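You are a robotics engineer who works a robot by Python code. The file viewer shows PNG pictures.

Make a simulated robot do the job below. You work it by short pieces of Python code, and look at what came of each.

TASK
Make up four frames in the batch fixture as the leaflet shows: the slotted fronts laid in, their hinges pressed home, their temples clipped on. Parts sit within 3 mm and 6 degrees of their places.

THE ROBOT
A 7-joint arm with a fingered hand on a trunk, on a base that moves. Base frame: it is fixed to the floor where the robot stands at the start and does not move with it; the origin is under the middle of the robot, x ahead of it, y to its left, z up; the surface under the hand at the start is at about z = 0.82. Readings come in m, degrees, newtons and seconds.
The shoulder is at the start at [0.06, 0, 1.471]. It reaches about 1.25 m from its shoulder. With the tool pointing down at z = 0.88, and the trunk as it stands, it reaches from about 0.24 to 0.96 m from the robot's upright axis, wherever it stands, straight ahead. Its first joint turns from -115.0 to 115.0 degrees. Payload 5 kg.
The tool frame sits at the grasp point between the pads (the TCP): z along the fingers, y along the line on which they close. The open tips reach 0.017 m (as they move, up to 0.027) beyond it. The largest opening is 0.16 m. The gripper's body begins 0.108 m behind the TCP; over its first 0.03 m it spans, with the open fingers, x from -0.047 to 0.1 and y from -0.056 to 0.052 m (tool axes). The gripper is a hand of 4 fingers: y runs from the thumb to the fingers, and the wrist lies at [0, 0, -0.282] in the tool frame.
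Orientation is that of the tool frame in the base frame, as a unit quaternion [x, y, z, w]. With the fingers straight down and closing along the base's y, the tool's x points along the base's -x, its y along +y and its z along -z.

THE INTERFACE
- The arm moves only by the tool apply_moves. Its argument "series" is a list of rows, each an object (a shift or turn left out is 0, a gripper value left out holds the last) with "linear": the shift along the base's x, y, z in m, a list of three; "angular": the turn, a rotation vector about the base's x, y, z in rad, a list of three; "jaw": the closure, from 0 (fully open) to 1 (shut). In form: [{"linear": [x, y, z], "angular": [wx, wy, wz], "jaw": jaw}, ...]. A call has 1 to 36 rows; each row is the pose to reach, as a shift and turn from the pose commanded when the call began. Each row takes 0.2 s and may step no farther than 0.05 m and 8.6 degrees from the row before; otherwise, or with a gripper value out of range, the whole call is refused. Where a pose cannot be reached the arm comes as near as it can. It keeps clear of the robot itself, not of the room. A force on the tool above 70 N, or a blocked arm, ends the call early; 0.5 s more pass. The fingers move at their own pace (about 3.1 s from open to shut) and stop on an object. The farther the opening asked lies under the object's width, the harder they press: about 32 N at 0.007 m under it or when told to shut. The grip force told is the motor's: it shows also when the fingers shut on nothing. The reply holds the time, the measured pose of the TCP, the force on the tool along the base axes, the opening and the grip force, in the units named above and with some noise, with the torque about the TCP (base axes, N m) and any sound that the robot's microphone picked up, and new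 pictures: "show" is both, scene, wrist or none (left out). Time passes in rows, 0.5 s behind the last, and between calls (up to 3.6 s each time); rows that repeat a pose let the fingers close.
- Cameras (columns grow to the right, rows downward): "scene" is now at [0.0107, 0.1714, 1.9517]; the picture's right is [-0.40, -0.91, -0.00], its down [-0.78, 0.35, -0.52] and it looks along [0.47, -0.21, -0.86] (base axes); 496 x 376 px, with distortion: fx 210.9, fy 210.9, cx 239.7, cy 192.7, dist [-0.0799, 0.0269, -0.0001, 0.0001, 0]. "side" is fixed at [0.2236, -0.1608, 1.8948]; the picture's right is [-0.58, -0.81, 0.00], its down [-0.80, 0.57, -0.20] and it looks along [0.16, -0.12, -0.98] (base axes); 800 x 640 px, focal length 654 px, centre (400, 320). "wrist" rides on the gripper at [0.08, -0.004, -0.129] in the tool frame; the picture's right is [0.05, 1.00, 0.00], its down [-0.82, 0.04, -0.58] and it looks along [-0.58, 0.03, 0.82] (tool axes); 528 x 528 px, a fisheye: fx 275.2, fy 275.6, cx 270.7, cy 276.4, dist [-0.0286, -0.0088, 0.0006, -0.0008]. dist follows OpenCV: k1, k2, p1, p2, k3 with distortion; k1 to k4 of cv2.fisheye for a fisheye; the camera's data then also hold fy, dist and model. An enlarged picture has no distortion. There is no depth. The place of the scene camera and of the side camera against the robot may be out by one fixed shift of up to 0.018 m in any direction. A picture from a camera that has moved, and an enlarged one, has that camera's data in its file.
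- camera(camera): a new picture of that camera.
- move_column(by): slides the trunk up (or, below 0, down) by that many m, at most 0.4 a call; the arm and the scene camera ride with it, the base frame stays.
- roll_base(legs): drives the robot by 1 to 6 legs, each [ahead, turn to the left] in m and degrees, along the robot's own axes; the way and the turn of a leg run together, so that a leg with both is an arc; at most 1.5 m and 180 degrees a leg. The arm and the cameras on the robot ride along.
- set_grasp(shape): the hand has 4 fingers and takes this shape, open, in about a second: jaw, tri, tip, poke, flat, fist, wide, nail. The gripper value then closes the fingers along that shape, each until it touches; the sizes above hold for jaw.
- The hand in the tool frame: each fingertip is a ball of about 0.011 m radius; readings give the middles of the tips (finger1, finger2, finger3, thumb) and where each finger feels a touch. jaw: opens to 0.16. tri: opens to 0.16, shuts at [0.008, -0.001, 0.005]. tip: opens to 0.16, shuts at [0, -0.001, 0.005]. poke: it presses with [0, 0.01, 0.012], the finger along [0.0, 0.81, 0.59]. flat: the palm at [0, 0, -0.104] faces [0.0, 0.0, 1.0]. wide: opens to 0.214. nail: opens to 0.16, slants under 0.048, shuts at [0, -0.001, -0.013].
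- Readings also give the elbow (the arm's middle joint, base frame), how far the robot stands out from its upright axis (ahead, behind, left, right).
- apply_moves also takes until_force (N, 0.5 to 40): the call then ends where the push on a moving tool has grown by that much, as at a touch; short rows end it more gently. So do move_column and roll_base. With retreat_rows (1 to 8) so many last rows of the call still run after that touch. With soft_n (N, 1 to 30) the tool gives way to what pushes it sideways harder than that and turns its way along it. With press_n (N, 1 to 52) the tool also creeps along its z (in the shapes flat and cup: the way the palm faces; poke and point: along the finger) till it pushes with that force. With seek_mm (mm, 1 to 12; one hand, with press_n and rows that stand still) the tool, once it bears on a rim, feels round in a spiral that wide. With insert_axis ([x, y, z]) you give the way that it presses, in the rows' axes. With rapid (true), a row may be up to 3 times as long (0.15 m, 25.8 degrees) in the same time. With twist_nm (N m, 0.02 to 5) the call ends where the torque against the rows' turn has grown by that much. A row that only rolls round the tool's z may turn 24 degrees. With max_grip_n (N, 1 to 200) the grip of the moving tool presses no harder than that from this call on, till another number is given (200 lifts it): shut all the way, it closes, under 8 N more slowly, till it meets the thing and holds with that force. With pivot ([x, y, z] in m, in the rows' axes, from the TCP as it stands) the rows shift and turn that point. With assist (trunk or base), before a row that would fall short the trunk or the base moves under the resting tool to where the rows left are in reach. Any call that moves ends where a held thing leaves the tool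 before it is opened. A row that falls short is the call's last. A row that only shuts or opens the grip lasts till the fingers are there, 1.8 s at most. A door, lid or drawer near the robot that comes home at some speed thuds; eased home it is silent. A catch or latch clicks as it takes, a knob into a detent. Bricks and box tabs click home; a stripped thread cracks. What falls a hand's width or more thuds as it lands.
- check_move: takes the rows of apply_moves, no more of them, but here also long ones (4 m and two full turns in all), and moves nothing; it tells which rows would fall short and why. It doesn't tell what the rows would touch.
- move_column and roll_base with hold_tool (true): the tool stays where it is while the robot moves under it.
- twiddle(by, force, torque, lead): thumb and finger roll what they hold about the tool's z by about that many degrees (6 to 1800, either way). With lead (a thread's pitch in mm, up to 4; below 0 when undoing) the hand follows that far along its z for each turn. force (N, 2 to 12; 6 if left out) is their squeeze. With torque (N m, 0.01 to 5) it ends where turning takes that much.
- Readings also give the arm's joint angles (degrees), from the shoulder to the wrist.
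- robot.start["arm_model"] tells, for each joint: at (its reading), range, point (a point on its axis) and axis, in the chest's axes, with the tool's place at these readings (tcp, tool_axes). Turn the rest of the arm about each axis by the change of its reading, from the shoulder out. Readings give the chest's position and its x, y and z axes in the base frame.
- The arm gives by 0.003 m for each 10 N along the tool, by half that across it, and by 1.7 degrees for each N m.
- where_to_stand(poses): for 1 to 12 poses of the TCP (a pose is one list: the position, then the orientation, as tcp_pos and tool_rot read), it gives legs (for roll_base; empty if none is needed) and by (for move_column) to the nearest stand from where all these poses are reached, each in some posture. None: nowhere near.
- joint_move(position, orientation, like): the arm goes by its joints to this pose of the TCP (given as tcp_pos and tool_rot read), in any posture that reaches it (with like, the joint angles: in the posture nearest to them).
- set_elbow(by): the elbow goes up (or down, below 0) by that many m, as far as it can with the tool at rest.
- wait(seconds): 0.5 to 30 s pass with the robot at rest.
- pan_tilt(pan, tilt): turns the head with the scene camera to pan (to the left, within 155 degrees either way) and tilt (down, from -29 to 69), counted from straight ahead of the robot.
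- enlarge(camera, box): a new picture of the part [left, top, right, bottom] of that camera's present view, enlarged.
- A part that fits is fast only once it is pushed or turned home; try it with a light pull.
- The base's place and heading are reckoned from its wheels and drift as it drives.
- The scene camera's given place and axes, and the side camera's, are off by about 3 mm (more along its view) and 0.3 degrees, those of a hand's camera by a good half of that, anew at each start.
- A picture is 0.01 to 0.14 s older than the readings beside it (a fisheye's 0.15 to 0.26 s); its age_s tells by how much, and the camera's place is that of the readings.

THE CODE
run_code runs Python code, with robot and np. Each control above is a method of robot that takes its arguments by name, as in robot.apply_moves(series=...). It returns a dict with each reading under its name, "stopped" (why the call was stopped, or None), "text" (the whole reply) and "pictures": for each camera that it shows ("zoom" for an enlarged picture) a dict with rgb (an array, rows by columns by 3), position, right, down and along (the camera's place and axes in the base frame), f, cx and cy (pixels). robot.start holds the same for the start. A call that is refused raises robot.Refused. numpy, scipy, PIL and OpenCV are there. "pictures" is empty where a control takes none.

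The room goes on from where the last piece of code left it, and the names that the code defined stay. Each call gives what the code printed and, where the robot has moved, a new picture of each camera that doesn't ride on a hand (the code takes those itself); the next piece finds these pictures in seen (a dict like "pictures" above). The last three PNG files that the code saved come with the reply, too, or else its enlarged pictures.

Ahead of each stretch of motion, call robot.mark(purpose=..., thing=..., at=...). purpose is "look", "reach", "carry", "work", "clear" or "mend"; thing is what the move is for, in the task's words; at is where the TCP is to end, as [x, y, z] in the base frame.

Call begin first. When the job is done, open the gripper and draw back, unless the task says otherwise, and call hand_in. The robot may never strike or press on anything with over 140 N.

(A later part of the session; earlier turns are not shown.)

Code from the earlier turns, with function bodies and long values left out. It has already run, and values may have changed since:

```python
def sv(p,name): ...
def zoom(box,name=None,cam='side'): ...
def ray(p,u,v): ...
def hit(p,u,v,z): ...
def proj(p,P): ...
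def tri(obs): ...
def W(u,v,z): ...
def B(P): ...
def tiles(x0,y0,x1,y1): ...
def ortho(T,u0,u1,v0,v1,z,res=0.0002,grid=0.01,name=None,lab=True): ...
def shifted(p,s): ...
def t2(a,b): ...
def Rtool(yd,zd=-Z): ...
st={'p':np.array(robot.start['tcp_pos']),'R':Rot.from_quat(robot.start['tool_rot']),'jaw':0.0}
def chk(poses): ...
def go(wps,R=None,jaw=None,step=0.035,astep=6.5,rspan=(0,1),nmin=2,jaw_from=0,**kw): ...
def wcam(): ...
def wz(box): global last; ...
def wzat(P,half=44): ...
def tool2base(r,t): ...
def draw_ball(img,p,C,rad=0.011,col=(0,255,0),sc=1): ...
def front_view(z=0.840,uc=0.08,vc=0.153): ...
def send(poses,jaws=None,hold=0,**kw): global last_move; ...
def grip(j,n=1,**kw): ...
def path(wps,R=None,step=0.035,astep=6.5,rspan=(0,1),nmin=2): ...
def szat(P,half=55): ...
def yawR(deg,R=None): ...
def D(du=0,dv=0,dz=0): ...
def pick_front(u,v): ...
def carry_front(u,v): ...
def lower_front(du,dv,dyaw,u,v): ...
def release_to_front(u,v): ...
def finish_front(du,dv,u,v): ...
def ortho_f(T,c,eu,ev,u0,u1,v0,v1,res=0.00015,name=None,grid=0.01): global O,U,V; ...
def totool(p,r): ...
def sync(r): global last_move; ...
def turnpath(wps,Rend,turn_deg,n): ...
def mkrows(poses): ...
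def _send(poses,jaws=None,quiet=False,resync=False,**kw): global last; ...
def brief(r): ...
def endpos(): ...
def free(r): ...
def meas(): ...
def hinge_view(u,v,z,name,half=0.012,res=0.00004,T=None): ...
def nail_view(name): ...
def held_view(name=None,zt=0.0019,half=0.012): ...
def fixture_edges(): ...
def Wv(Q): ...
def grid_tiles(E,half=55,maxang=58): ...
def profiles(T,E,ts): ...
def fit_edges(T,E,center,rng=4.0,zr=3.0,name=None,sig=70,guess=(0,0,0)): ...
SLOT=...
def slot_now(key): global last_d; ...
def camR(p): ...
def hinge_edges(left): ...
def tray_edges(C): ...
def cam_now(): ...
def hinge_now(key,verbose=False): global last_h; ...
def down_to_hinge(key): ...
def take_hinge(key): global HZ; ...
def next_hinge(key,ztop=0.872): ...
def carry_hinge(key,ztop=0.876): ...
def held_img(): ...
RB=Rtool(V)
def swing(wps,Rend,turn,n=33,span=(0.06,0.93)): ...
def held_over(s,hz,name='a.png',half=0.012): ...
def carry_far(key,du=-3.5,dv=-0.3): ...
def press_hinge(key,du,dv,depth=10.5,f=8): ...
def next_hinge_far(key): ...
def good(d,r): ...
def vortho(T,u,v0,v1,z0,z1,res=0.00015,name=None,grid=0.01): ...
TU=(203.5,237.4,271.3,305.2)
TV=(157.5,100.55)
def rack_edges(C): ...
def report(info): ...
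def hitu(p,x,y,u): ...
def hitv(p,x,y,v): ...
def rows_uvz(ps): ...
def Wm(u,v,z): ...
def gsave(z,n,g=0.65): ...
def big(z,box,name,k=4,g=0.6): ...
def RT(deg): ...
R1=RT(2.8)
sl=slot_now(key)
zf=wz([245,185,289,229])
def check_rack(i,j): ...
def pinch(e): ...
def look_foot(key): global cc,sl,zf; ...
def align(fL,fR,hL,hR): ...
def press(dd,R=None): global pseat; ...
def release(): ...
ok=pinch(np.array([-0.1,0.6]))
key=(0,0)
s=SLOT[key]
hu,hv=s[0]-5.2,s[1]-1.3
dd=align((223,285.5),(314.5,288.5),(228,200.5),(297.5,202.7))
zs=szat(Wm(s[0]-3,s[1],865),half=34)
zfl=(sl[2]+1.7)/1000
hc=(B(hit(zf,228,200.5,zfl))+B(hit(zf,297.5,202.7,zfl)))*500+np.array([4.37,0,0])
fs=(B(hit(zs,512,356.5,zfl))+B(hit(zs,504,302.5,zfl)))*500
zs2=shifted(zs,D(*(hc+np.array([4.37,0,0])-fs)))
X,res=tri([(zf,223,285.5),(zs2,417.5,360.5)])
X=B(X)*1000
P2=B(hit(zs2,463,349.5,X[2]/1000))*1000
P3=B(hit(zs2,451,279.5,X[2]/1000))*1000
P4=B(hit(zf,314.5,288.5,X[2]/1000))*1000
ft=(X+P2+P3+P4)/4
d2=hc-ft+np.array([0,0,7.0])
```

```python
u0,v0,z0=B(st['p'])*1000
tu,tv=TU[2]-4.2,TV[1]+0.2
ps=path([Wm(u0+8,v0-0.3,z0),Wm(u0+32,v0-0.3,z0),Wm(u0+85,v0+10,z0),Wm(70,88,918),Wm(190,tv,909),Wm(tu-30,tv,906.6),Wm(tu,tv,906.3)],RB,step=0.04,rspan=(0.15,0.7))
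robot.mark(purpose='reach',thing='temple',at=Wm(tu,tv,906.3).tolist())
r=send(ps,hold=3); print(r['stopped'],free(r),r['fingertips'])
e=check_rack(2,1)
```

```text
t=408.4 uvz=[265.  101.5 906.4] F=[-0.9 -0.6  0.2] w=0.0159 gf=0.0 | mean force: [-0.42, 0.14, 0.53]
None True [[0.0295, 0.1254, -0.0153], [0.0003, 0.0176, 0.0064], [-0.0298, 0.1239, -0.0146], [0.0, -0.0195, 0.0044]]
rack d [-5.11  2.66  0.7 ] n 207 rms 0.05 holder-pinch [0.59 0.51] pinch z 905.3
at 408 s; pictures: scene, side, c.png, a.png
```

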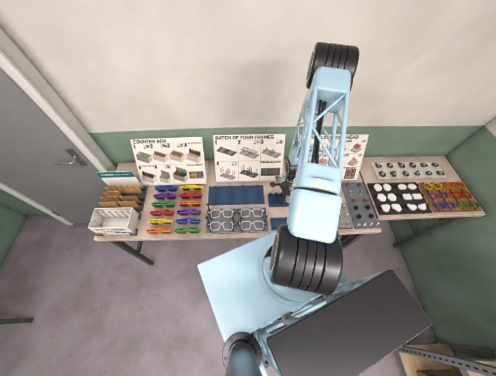

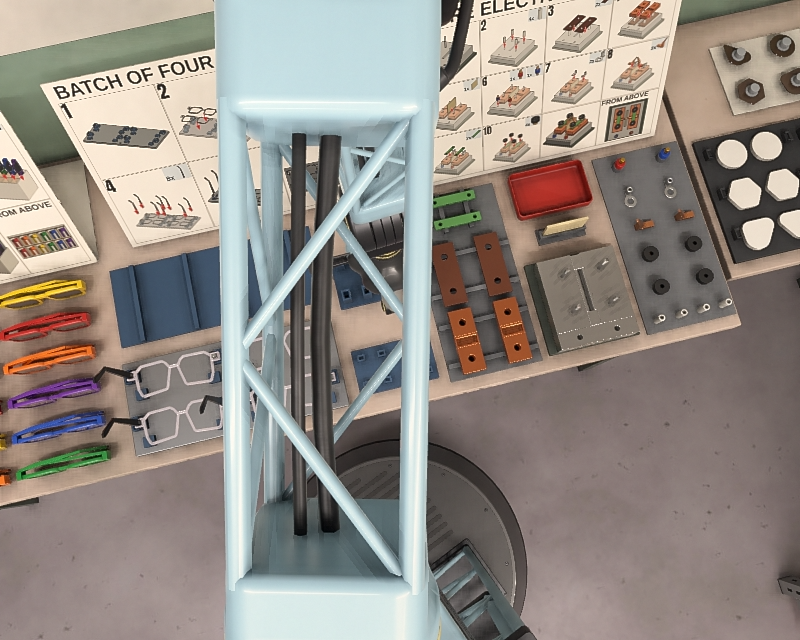

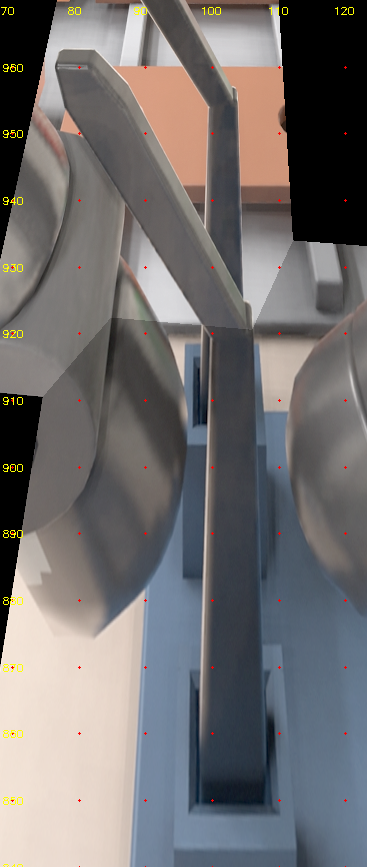

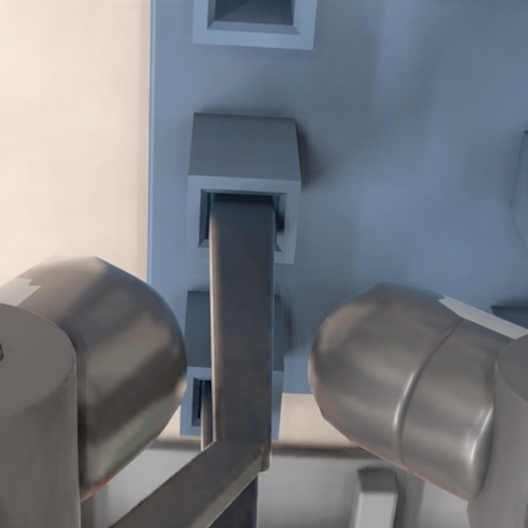

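```python
ok=pinch(e)
key=(0,2); s=SLOT[key]; hu,hv=s[0]-5.2,s[1]-1.2; print(s)
if ok:
    u0,v0,z0=B(st['p'])*1000
    robot.mark(purpose='carry',thing='temple',at=Wm(hu,hv,925).tolist())
    ps=path([Wm(u0,v0,925),Wm(u0,v0,951),Wm(u0-18,v0,959),Wm(u0-75,v0-8,959),Wm(hu+45,hv+10,952),Wm(hu+5,hv+1,943),Wm(hu,hv,937)],R1,step=0.036,rspan=(0.25,0.8))
    print(rows_uvz(ps)[:7])
    r=send(ps,hold=3); print(r['stopped'],r['fingertips'])
    look_foot(key)
```

```text
t=409.9 uvz=[265.1 101.8 906.1] F=[-0.2 -0.1  0.6] w=0.0051 gf=12.4 | mean force: [0.24, -0.15, 0.21] | touch: [-, [-0.0003, 0.0034, 0.0057], -, [0.0, -0.0045, 0.0033]]
0.0051 12.4 [[0.0299, 0.11, -0.0036], [0.0003, 0.0115, 0.0061], [-0.0301, 0.1107, -0.0043], [-0.0003, -0.0152, 0.0029]] [None, [-0.0003, 0.0034, 0.0057], None, [0.0, -0.0045, 0.0033]]
(14.8, 52.0)
[[267.1 101.2 908.7]
 [267.1 101.2 916.9]
 [267.1 101.2 932.2]
 [266.8 101.2 952.1]
 [240.4 100.8 959. ]
 [209.1  96.3 959. ]
 [175.3  90.  958.9]]
t=413.7 uvz=[  8.3  51.7 936.6] F=[ 0.4 -0.   0.7] w=0.0051 gf=11.8 | mean force: [0.21, -0.21, 0.01] | touch: [-, [0.0001, 0.0029, 0.0058], -, [0.0007, -0.0041, 0.0049]]
None [[0.0299, 0.0943, 0.0042], [0.0003, 0.0115, 0.0061], [-0.0297, 0.0953, 0.0037], [-0.0006, -0.0145, 0.0028]]
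slot [  6.98  51.17 847.98] d [-7.82 -0.83  1.68] yaw 0.04 n 183 rms 0.12
at 414 s; pictures: scene, side, b.png, c.png
```

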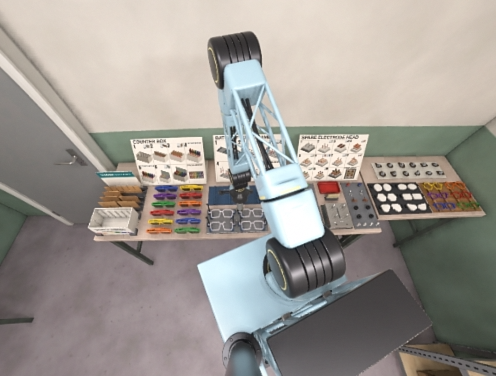

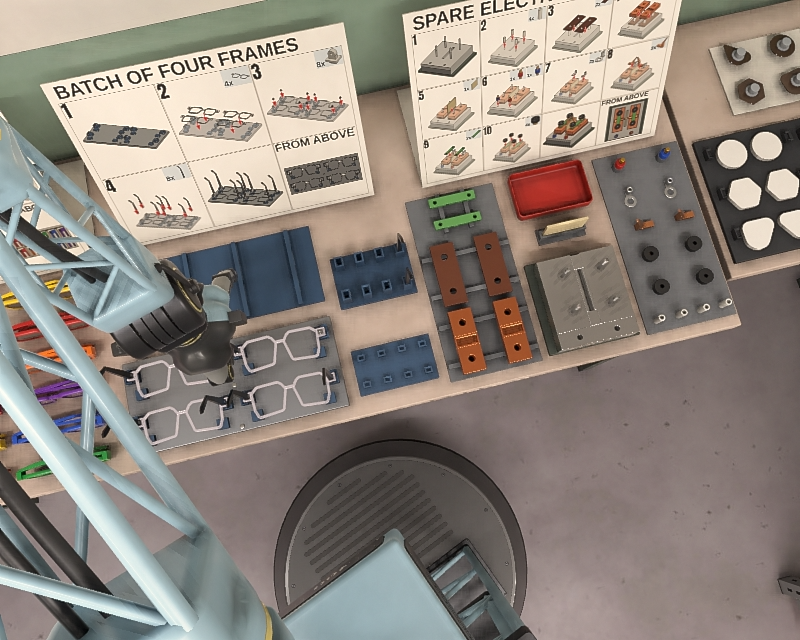

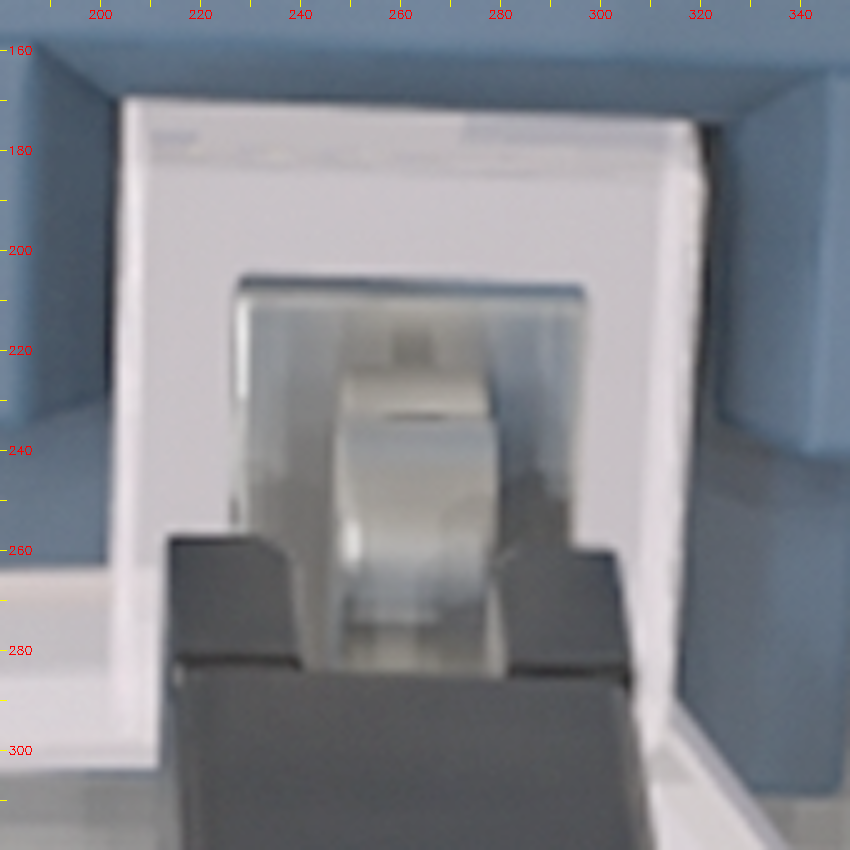

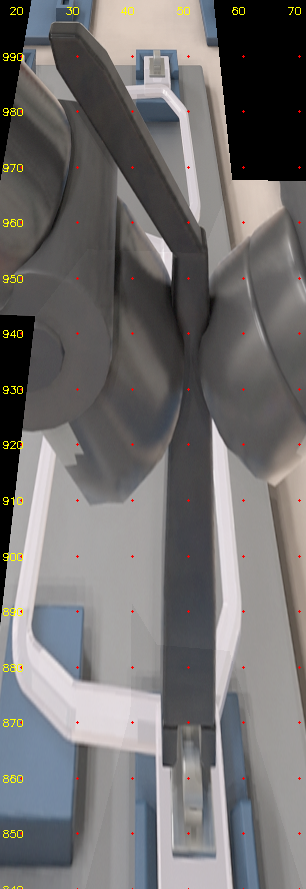

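```python
dd=align((214.5,282.5),(306.3,285.5),(227.5,207.7),(297,210))
if np.abs(dd[:2]).max()<1.8:
    sn,r=press(dd)
    if sn: release()
```

```text
foot [  7.39  50.32 866.83] hinge [  6.57  50.97 849.68] slot [  6.98  51.17 847.98] move [ -0.82   0.65 -10.15]
t=416.3 uvz=[  7.8  53.2 926.1] F=[-0.1 -0.2  4.9] w=0.0051 gf=12.2 | touch: [-, [0.0, 0.0029, 0.0065], -, [-0.0001, -0.003, 0.004]] | heard: snap
None [  8.77953572  51.45164786 924.84747433]
t=418.9 uvz=[  8.1  51.8 925.5] F=[ 0.4 -0.9 -0.3] w=0.0172 gf=0.0
True 0.0172
at 419 s; pictures: scene, side, b.png, c.png
```

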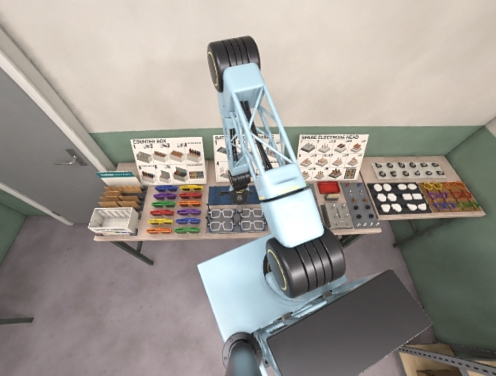

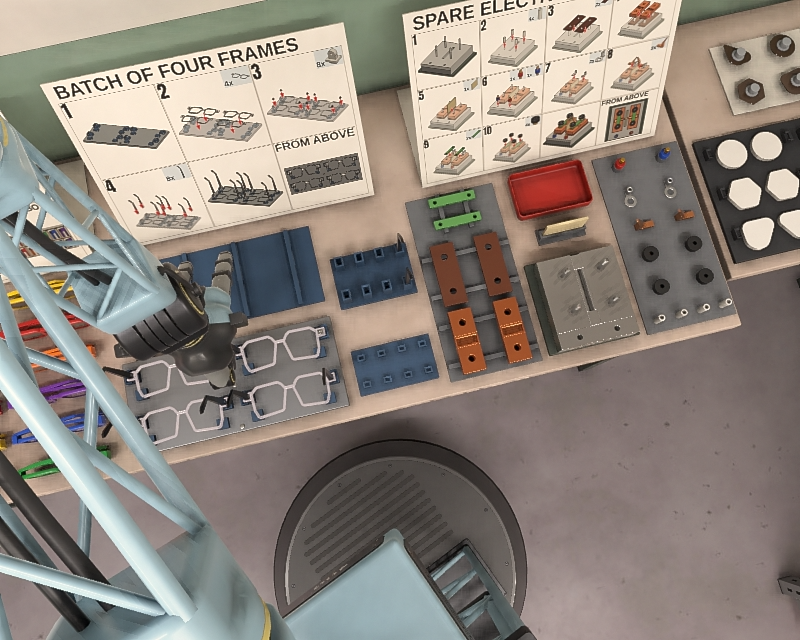

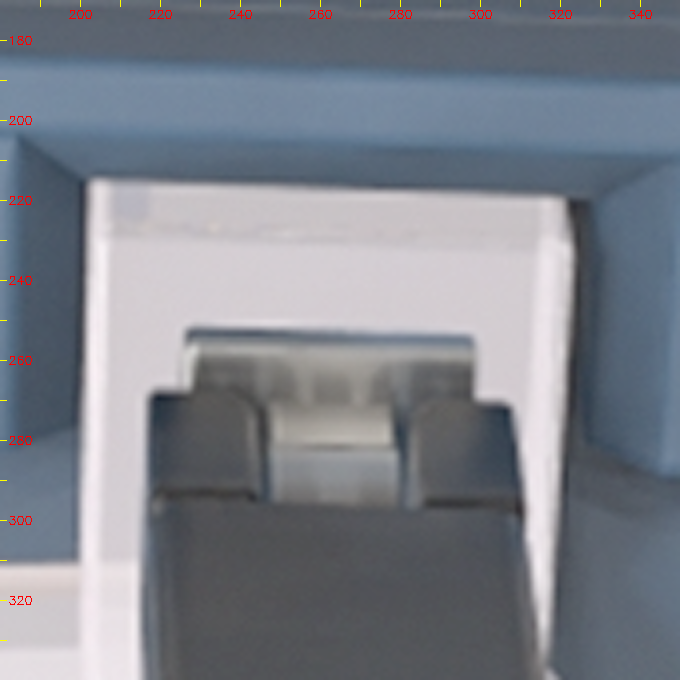

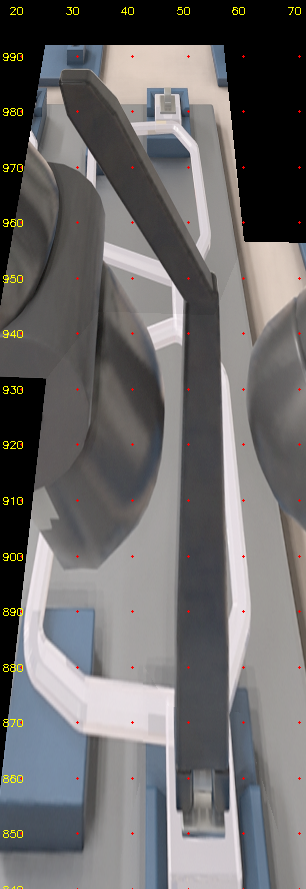

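```python
u0,v0,z0=B(st['p'])*1000
tu,tv=TU[3]-4.2,TV[0]+1.2
ps=path([Wm(u0+8,v0-0.4,z0),Wm(u0+32,v0-0.4,z0),Wm(u0+75,v0+18,z0),Wm(170,130,917),Wm(240,tv-1,909),Wm(tu-30,tv,906.8),Wm(tu,tv,906.3)],RB,step=0.038,rspan=(0.15,0.7))
robot.mark(purpose='reach',thing='temple',at=Wm(tu,tv,906.3).tolist())
r=send(ps,hold=3); print(r['stopped'],free(r),r['fingertips'])
e=check_rack(3,0)
```

```text
t=422.6 uvz=[300.8 159.6 906.1] F=[ 0.  -0.3  0.3] w=0.0172 gf=0.1 | mean force: [-0.21, 0.08, -0.18]
None True [[0.0301, 0.1242, -0.0159], [-0.0004, 0.0183, 0.0055], [-0.0304, 0.1219, -0.012], [-0.0002, -0.0201, 0.0042]]
rack d [-5.06  1.82  0.22] n 247 rms 0.05 holder-pinch [0.85 0.66] pinch z 904.3
at 423 s; pictures: scene, side, c.png, a.png
```

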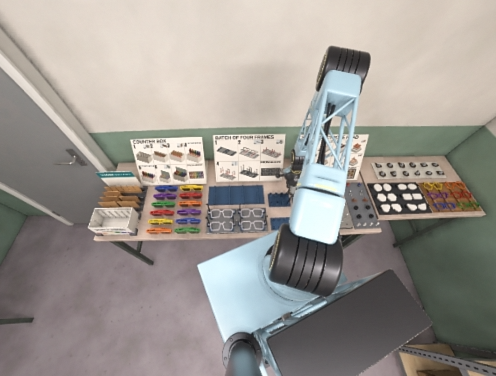

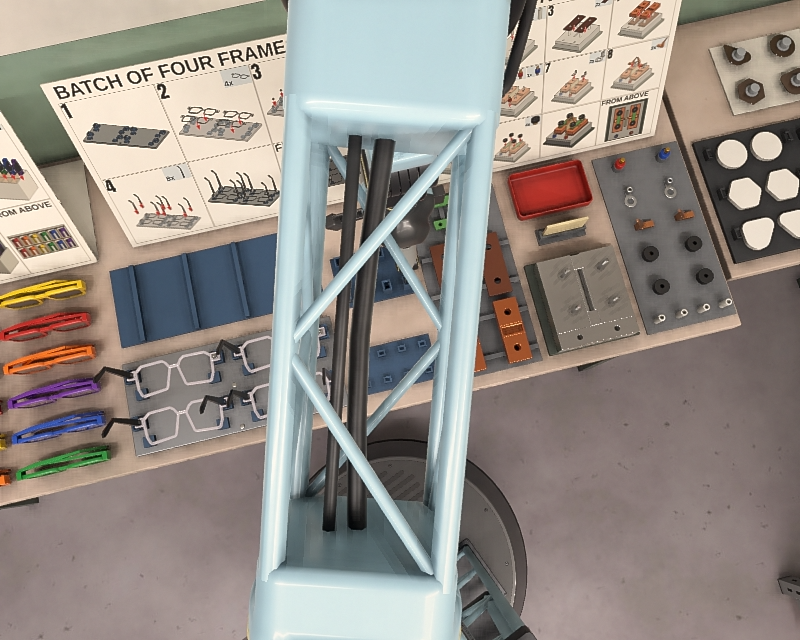

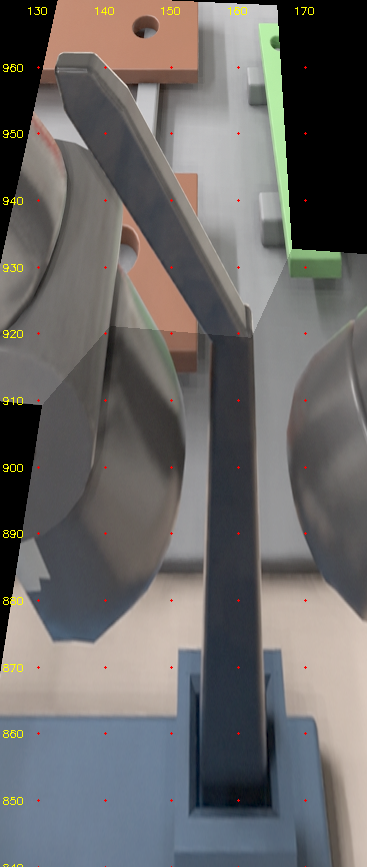

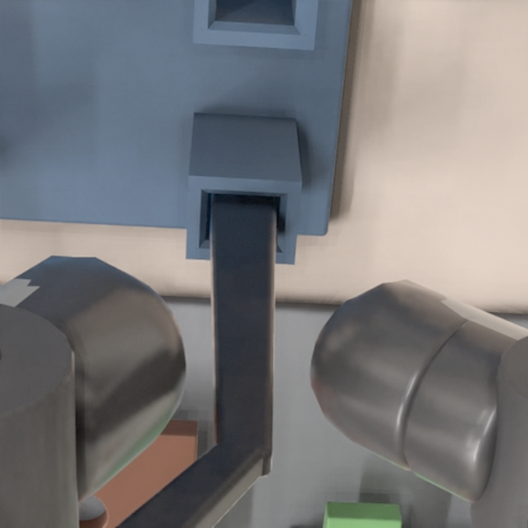

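```python
ok=pinch(e)
key=(0,1); s=SLOT[key]; hu,hv=s[0]-5.2,s[1]-1.0; print(s)
if ok:
    u0,v0,z0=B(st['p'])*1000
    robot.mark(purpose='carry',thing='temple',at=Wm(hu,hv,925).tolist())
    ps=path([Wm(u0,v0,925),Wm(u0,v0,951),Wm(u0-18,v0,959),Wm(u0-75,v0-1,959),Wm(70,152,957),Wm(5,136,955),Wm(hu+6,108,952),Wm(hu,80,948),Wm(hu,hv+4,942),Wm(hu,hv,937)],R1,step=0.038,rspan=(0.25,0.75))
    print(rows_uvz(ps))
    r=send(ps,hold=3); print(r['stopped'],r['fingertips'])
    look_foot(key)
```

```text
t=424.5 uvz=[299.9 161.1 905.9] F=[ 0.2 -0.8  0.4] w=0.0064 gf=12.1 | mean force: [0.3, -0.14, 0.0] | touch: [-, [0.0001, 0.0032, 0.0049], -, [0.0, -0.0041, 0.0043]]
0.0064 12.1 [[0.0294, 0.103, 0.0006], [-0.0006, 0.011, 0.0053], [-0.03, 0.108, -0.0014], [0.0004, -0.014, 0.0025]] [None, [0.0001, 0.0032, 0.0049], None, [0.0, -0.0041, 0.0043]]
(-22.8, 52.0)
[[301.2 159.3 908.2]
 [301.2 159.3 914.4]
 [301.2 159.3 925.7]
 [301.2 159.3 944. ]
 [290.8 159.3 957.7]
 [263.8 159.1 959. ]
 [232.7 158.4 959. ]
 [198.7 157.6 958.9]
 [162.4 156.6 958.6]
 [125.  155.3 958. ]
 [ 87.8 153.3 957.3]
 [ 51.7 149.7 956.6]
 [ 17.9 141.2 955.6]
 [ -7.9 127.1 954.1]
 [-23.  105.2 951.7]
 [-27.8  83.8 948.7]
 [-28.   66.9 945.8]
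 [-28.   56.3 942.7]
 [-28.   52.1 938.7]
 [-28.   51.  937. ]]
t=429.3 uvz=[-28.2  52.  936.5] F=[-0.1  0.2 -0.9] w=0.0064 gf=12.0 | mean force: [0.1, 0.19, -0.21] | touch: [-, [-0.0004, 0.0026, 0.0053], -, [0.0003, -0.0039, 0.0035]]
None [[0.0297, 0.0942, 0.0044], [-0.0006, 0.011, 0.0053], [-0.0296, 0.1081, -0.0026], [0.0004, -0.014, 0.0025]]
slot [-29.56  51.4  847.54] d [-6.76 -0.6   1.24] yaw 0.13 n 137 rms 0.07
at 429 s; pictures: scene, side, b.png, c.png
```

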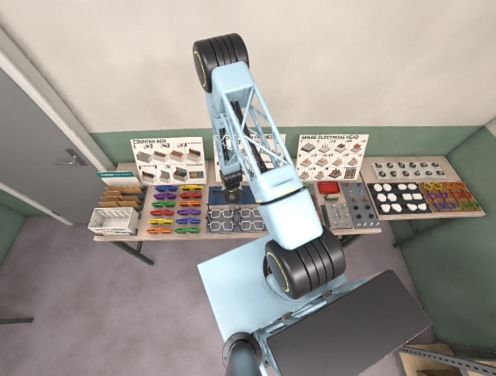

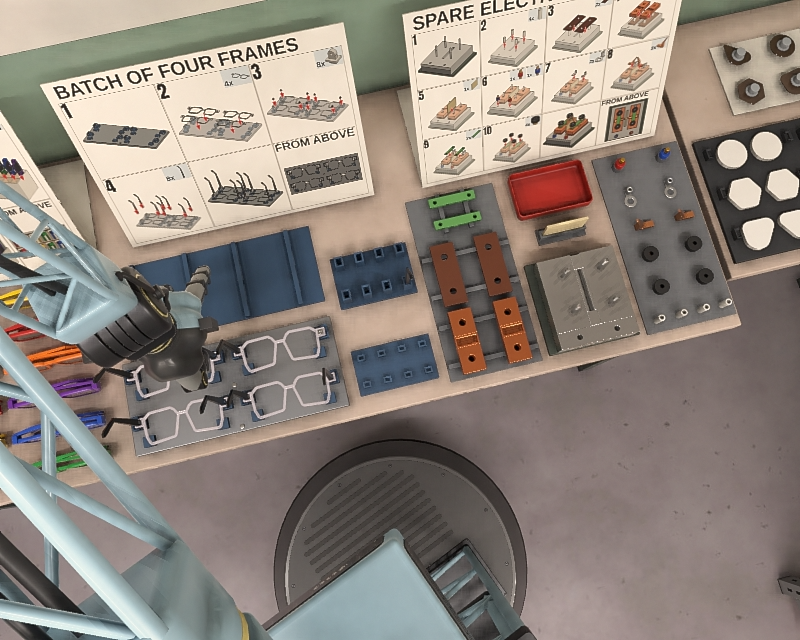

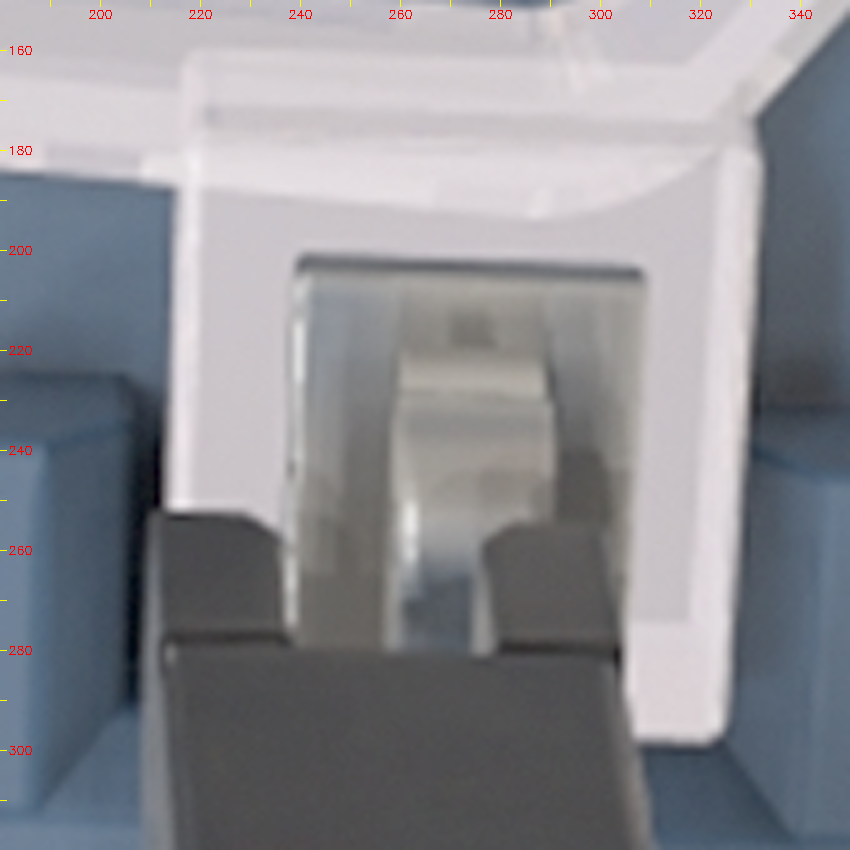

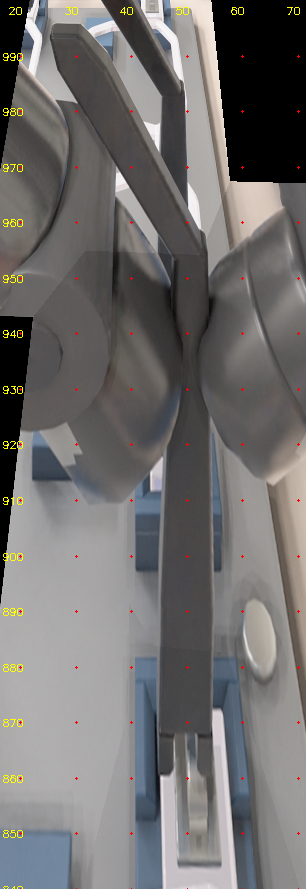

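```python
dd=align((212,278),(304,281),(239,204),(308.7,206.5))
if np.abs(dd[:2]).max()<2.6:
    sn,r=press(dd+np.array([0.15,0,0]))
    if sn: release()
```

```text
foot [-29.23  49.84 866.53] hinge [-29.98  52.04 849.24] slot [-29.56  51.4  847.54] move [ -0.75   2.19 -10.29]
t=432.6 uvz=[-29.1  53.6 926.7] F=[ 0.1 -0.8  3.4] w=0.0068 gf=11.6 | touch: [-, [0.0, 0.003, 0.0045], -, [0.0002, -0.0042, 0.0036]] | heard: snap | stopped in row 12: the force on the tool changed by as much as was asked; the commanded pose now lies on the row's line, as far along as the tool got
stopped in row 12: the force on the tool changed by as much as was asked; the commanded pose now lies on the row's line, as far along as the tool got [-29.14392971  53.60411701 926.7       ]
t=434.3 uvz=[-29.2  53.8 926.6] F=[ 0.4 -0.2 -0.3] w=0.0162 gf=0.1
True 0.0162
at 434 s; pictures: scene, side, b.png, c.png
```

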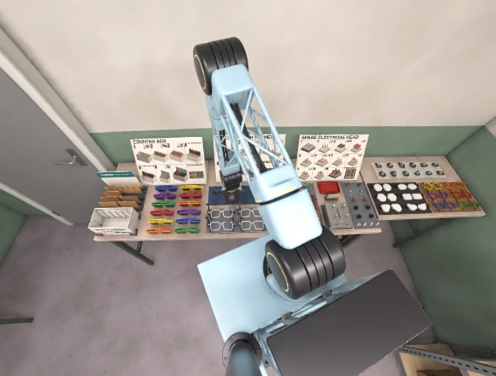

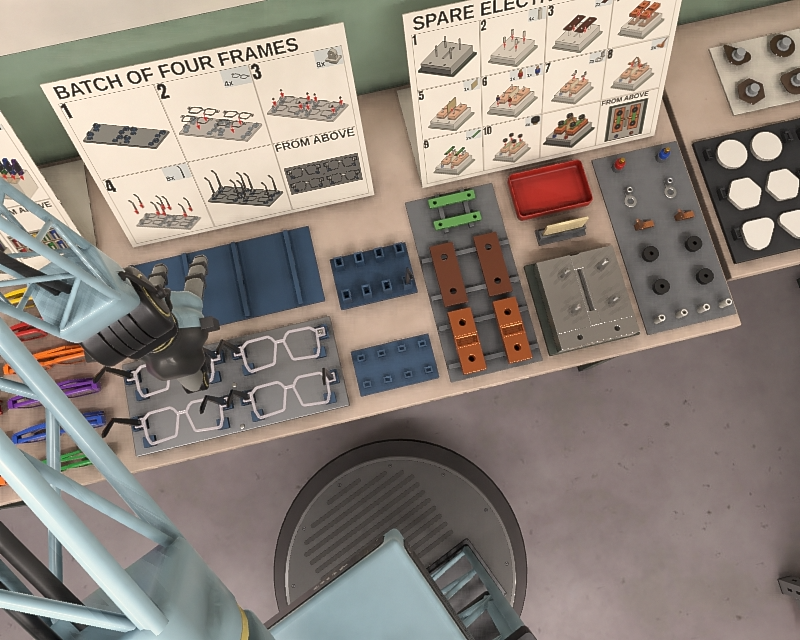

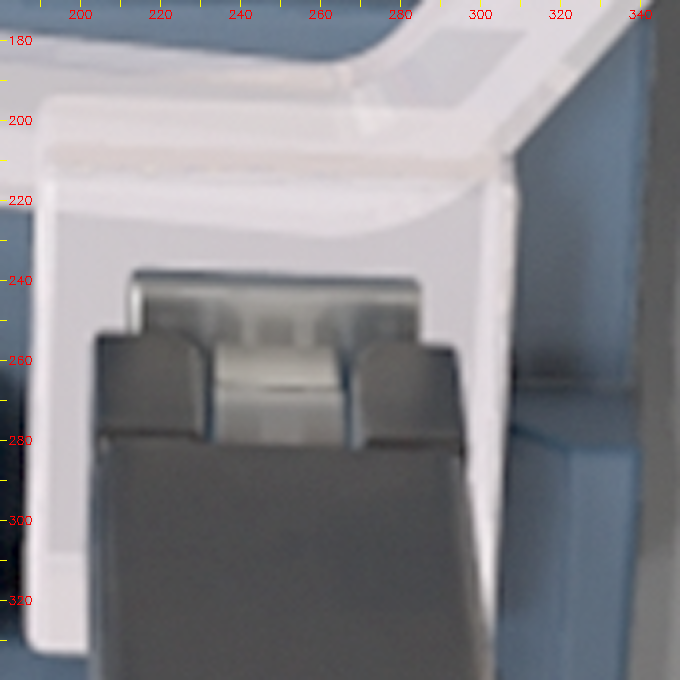

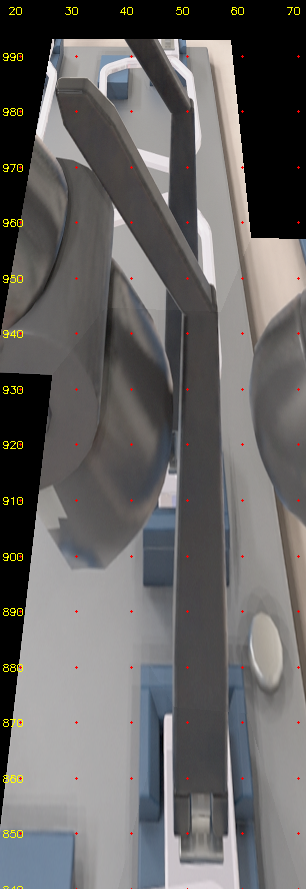

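```python
st['p']=Wm(-28.6,52.9,927.3)
u0,v0,z0=B(st['p'])*1000
tu,tv=TU[3]-4.1,TV[1]+0.9
ps=path([Wm(u0-3,v0-1.8,z0),Wm(u0-12,v0-2,z0),Wm(u0-26,v0-2,z0),Wm(u0-33,v0+20,z0),Wm(u0-31,112,z0),Wm(u0,140,925),Wm(40,138,922),Wm(140,114,914),Wm(220,tv+0.5,908),Wm(tu-30,tv,906.8),Wm(tu,tv,906.5)],RB,step=0.036,rspan=(0.15,0.6))
print(rows_uvz(ps))
```

```text
[[-29.9  51.8 927.3]
 [-34.9  51.  927.3]
 [-45.1  50.9 927.3]
 [-56.6  52.2 927.3]
 [-61.6  72.7 927.3]
 [-60.9  96.6 927.3]
 [-55.8 121.2 927. ]
 [-29.5 140.  925.1]
 [  1.7 139.5 923.7]
 [ 37.6 138.1 922.1]
 [ 72.2 132.7 919.8]
 [106.4 122.7 916.8]
 [140.  114.  914. ]
 [172.2 107.7 911.2]
 [202.  103.1 908.9]
 [228.7 101.8 907.7]
 [251.7 101.5 907.1]
 [270.4 101.5 906.8]
 [284.6 101.4 906.6]
 [294.2 101.4 906.5]
 [299.5 101.4 906.5]
 [301.1 101.4 906.5]]
at 434 s; pictures: none, as the robot has not moved
```

```python
robot.mark(purpose='reach',thing='temple',at=Wm(tu,tv,906.5).tolist())
r=send(ps,hold=3); print(r['stopped'],free(r),r['fingertips'])
e=check_rack(3,1)
```

```text
t=439.5 uvz=[300.6 101.8 906.8] F=[ 0.3 -1.1 -0.5] w=0.0171 gf=0.0 | mean force: [-0.04, 0.06, 0.09]
None True [[0.0294, 0.122, -0.0119], [0.0, 0.0176, 0.0059], [-0.0303, 0.1237, -0.0147], [-0.0002, -0.0208, 0.004]]
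rack d [-4.93  2.57  0.85] n 282 rms 0.06 holder-pinch [0.48 0.5 ] pinch z 905.2
at 440 s; pictures: scene, side, c.png, a.png
```

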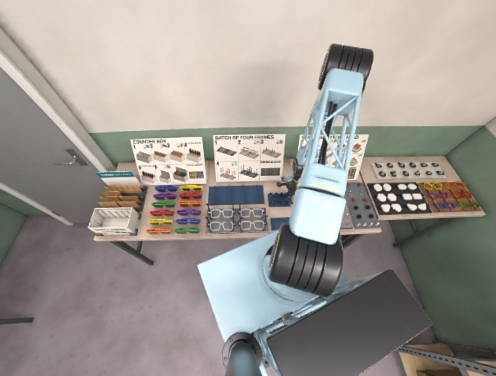

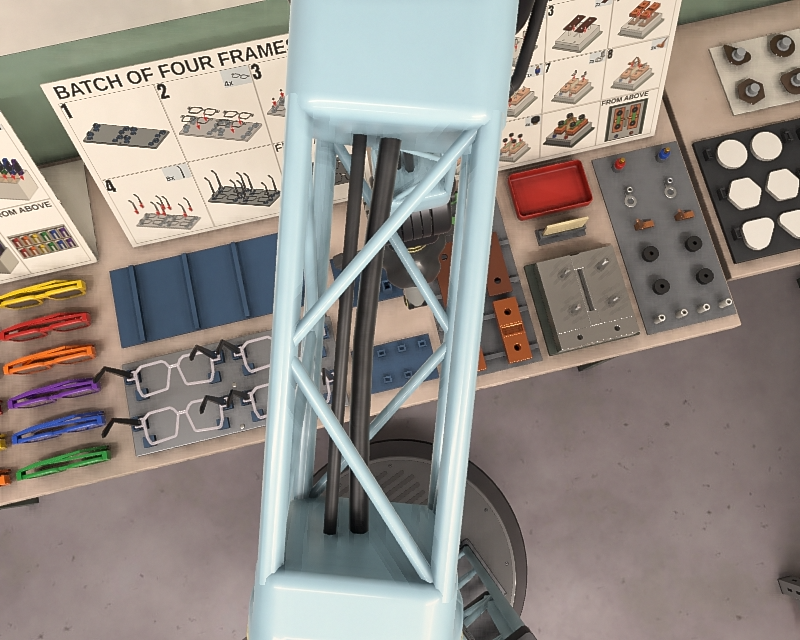

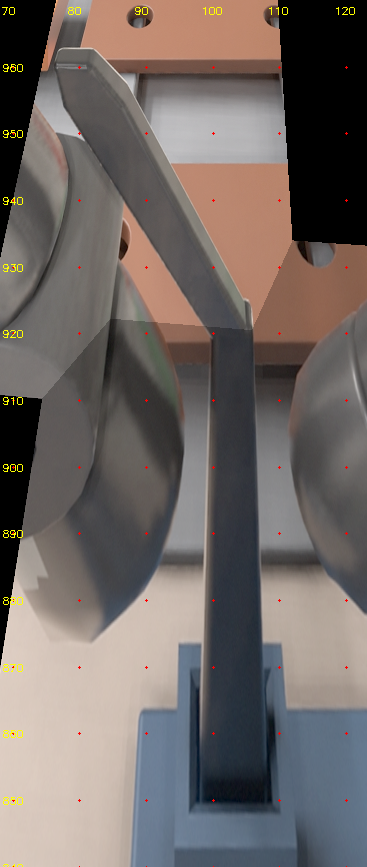

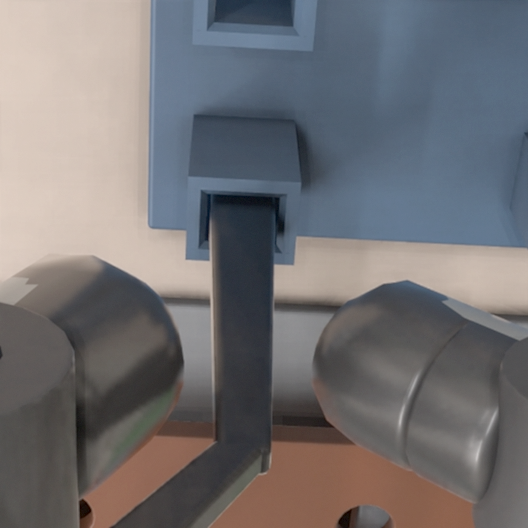

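```python
ok=pinch(e)
key=(0,3); s=SLOT[key]; hu,hv=s[0]-4.6,s[1]-0.7; print(s)
if ok:
    u0,v0,z0=B(st['p'])*1000
    robot.mark(purpose='carry',thing='temple',at=Wm(hu,hv,925).tolist())
    ps=path([Wm(u0,v0,925),Wm(u0,v0,951),Wm(u0-18,v0-2,959),Wm(u0-70,v0-17,959),Wm(hu+32,hv+12,952),Wm(hu+4,hv+1.5,943),Wm(hu,hv,937)],R1,step=0.03,rspan=(0.3,0.85))
    print(rows_uvz(ps)[:7])
    r=send(ps,hold=3); print(r['stopped'],r['fingertips'])
    look_foot(key)
```

```text
t=441.4 uvz=[300.6 101.8 906.8] F=[ 0.4 -0.2  0.7] w=0.0058 gf=11.7 | mean force: [0.06, -0.16, 0.03] | touch: [-, [0.0007, 0.004, 0.0045], -, [0.0, -0.0025, 0.0043]]
0.0058 11.7 [[0.03, 0.1037, 0.0004], [0.0005, 0.0114, 0.0047], [-0.03, 0.1007, 0.0013], [-0.0007, -0.0132, 0.003]] [None, [0.0007, 0.004, 0.0045], None, [0.0, -0.0025, 0.0043]]
(149.8, 52.1)
[[301.  101.8 908.7]
 [301.  101.8 916.4]
 [301.  101.8 930.5]
 [301.  101.8 950.1]
 [280.6  99.5 959. ]
 [254.7  92.8 959. ]
 [228.   83.8 959. ]]
t=444.8 uvz=[144.5  51.7 937.1] F=[-0.3 -0.3 -0.6] w=0.0058 gf=12.3 | mean force: [0.18, 0.08, 0.17] | touch: [-, [-0.0001, 0.005, 0.0047], -, [0.0005, -0.0035, 0.0041]]
None [[0.0305, 0.0948, 0.0035], [0.0005, 0.0114, 0.0047], [-0.0302, 0.0943, 0.0049], [-0.0007, -0.0132, 0.003]]
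slot [143.48  53.86 849.2 ] d [-6.32  1.76  2.9 ] yaw 0.11 n 124 rms 0.07
at 445 s; pictures: scene, side, b.png, c.png
```

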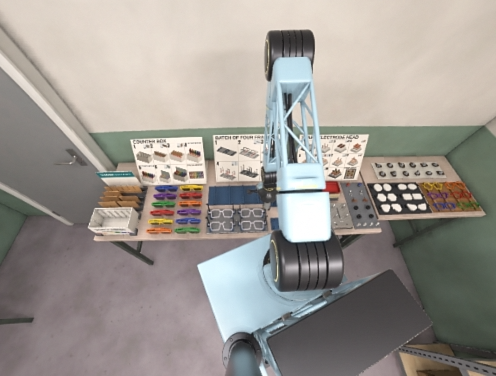

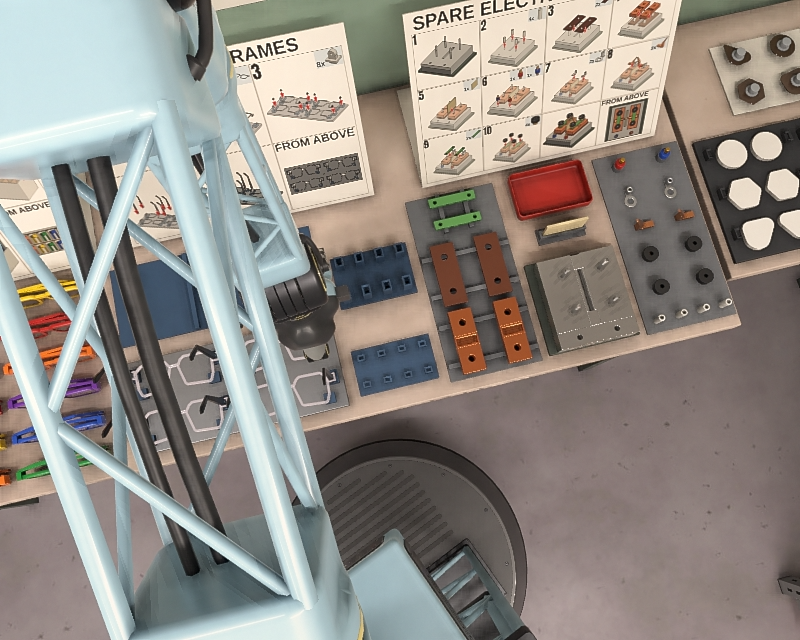

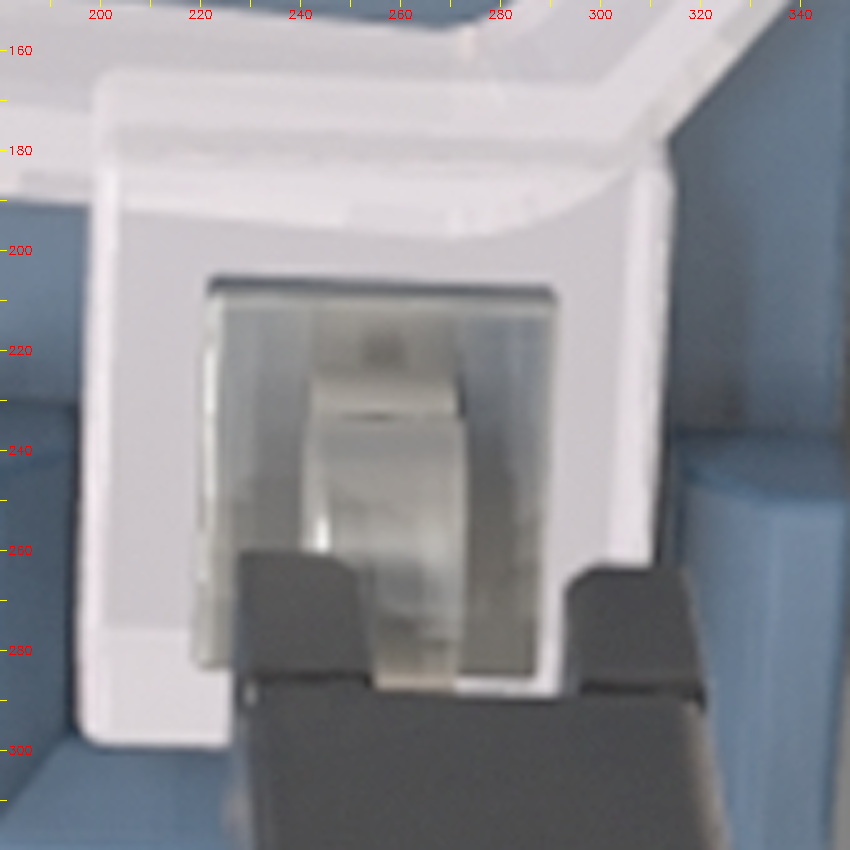

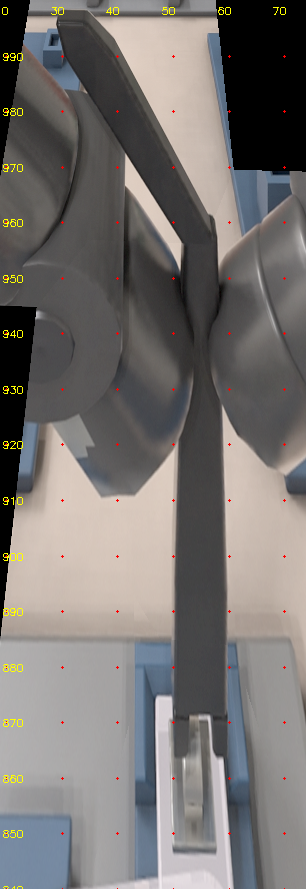

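```python
dd=align((229,285.5),(321,288.7),(221.5,208),(290.7,210.3))
if np.abs(dd[:2]).max()<2.6:
    sn,r=press(dd)
    if sn: release()
```

```text
foot [143.84  55.12 869.03] hinge [143.11  53.65 850.9 ] slot [143.48  53.86 849.2 ] move [ -0.73  -1.47 -11.13]
t=447.5 uvz=[143.8  51.2 925.2] F=[0.2 0.2 6.5] w=0.0063 gf=11.6 | touch: [-, [0.0005, 0.0046, 0.0055], -, [0.0004, -0.0025, 0.0041]] | heard: snap
None [144.47295073  49.9314061  923.86709724]
t=449.6 uvz=[144.2  49.9 924.4] F=[ 0.2 -0.   0.2] w=0.0150 gf=0.0
True 0.015
at 450 s; pictures: scene, side, b.png, c.png
```

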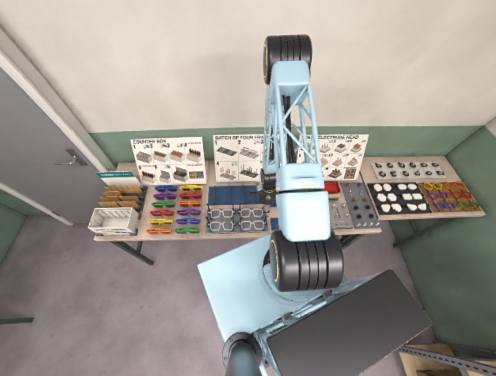

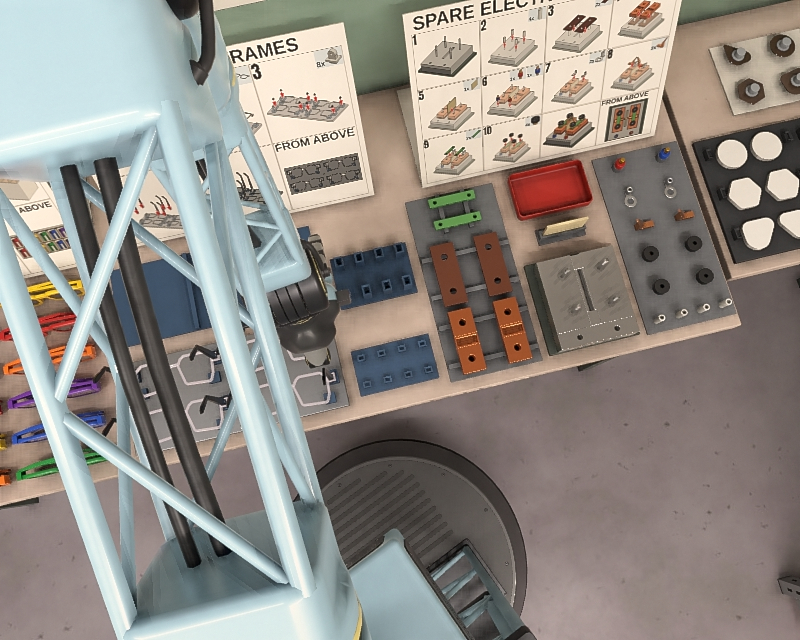

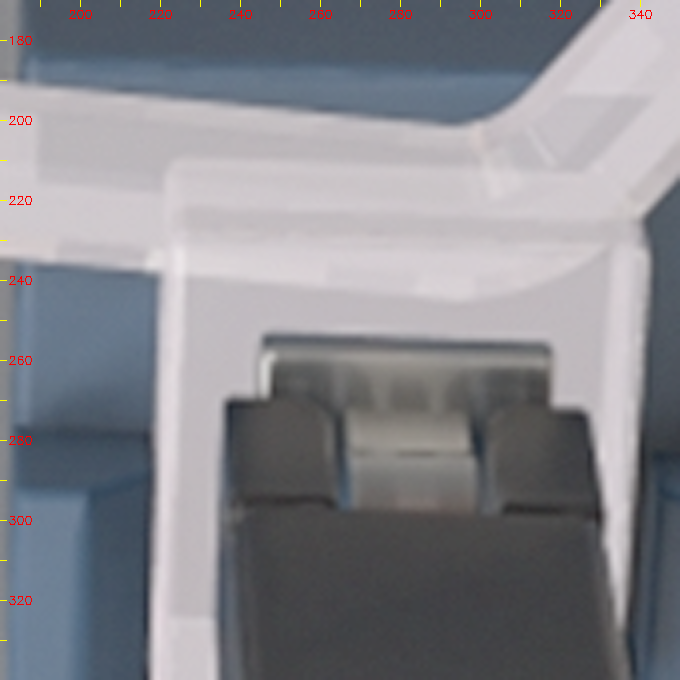

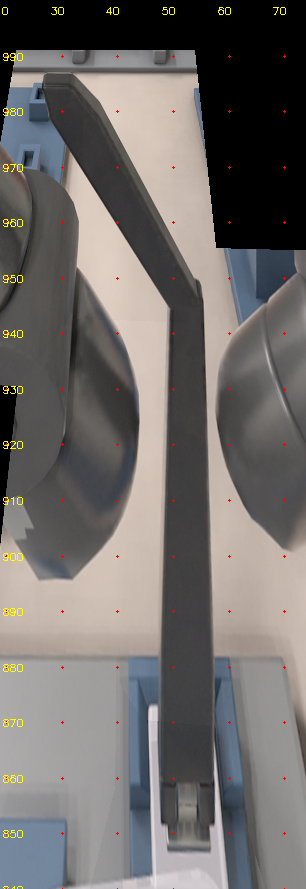

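```python
u0,v0,z0=B(st['p'])*1000
end=Wm(430,60,1080)
ps=path([Wm(u0+5,v0+1.4,z0),Wm(u0+16,v0+1.5,z0),Wm(u0+36,v0+1.5,z0+1),Wm(u0+85,v0+4,z0+30),Wm(330,58,1030),end],RB,step=0.038,rspan=(0.2,0.8))
R_=rows_uvz(ps); print(R_)
jaws=[0.0 if x[0]>u0+70 else None for x in R_]
robot.mark(purpose='clear',thing='frames',at=end.tolist())
r=send(ps,jaws,hold=3); print(r['stopped'],free(r),r['gripper_width'])
za=zoom([85,290,365,480],'a.png')
zb=zoom([40,15,380,255],'b.png')
```

```text
[[ 146.9   50.5  924.7]
 [ 155.5   51.1  924.7]
 [ 171.2   51.1  925. ]
 [ 192.2   51.4  928.9]
 [ 216.5   52.8  945.1]
 [ 243.8   54.3  964.6]
 [ 272.3   55.7  987. ]
 [ 301.4   57.  1010.3]
 [ 330.9   58.  1030.6]
 [ 359.5   58.8 1046.9]
 [ 384.8   59.3 1059.9]
 [ 405.1   59.7 1069.4]
 [ 419.5   59.9 1075.7]
 [ 427.6   60.  1079. ]
 [ 430.    60.  1080. ]]
t=453.4 uvz=[ 429.8   61.6 1079. ] F=[-0.3  0.1 -0.1] w=0.1599 gf=0.1 | mean force: [-0.02, -0.02, 0.17]
None True 0.1599
at 453 s; pictures: scene, side, a.png, b.png
```

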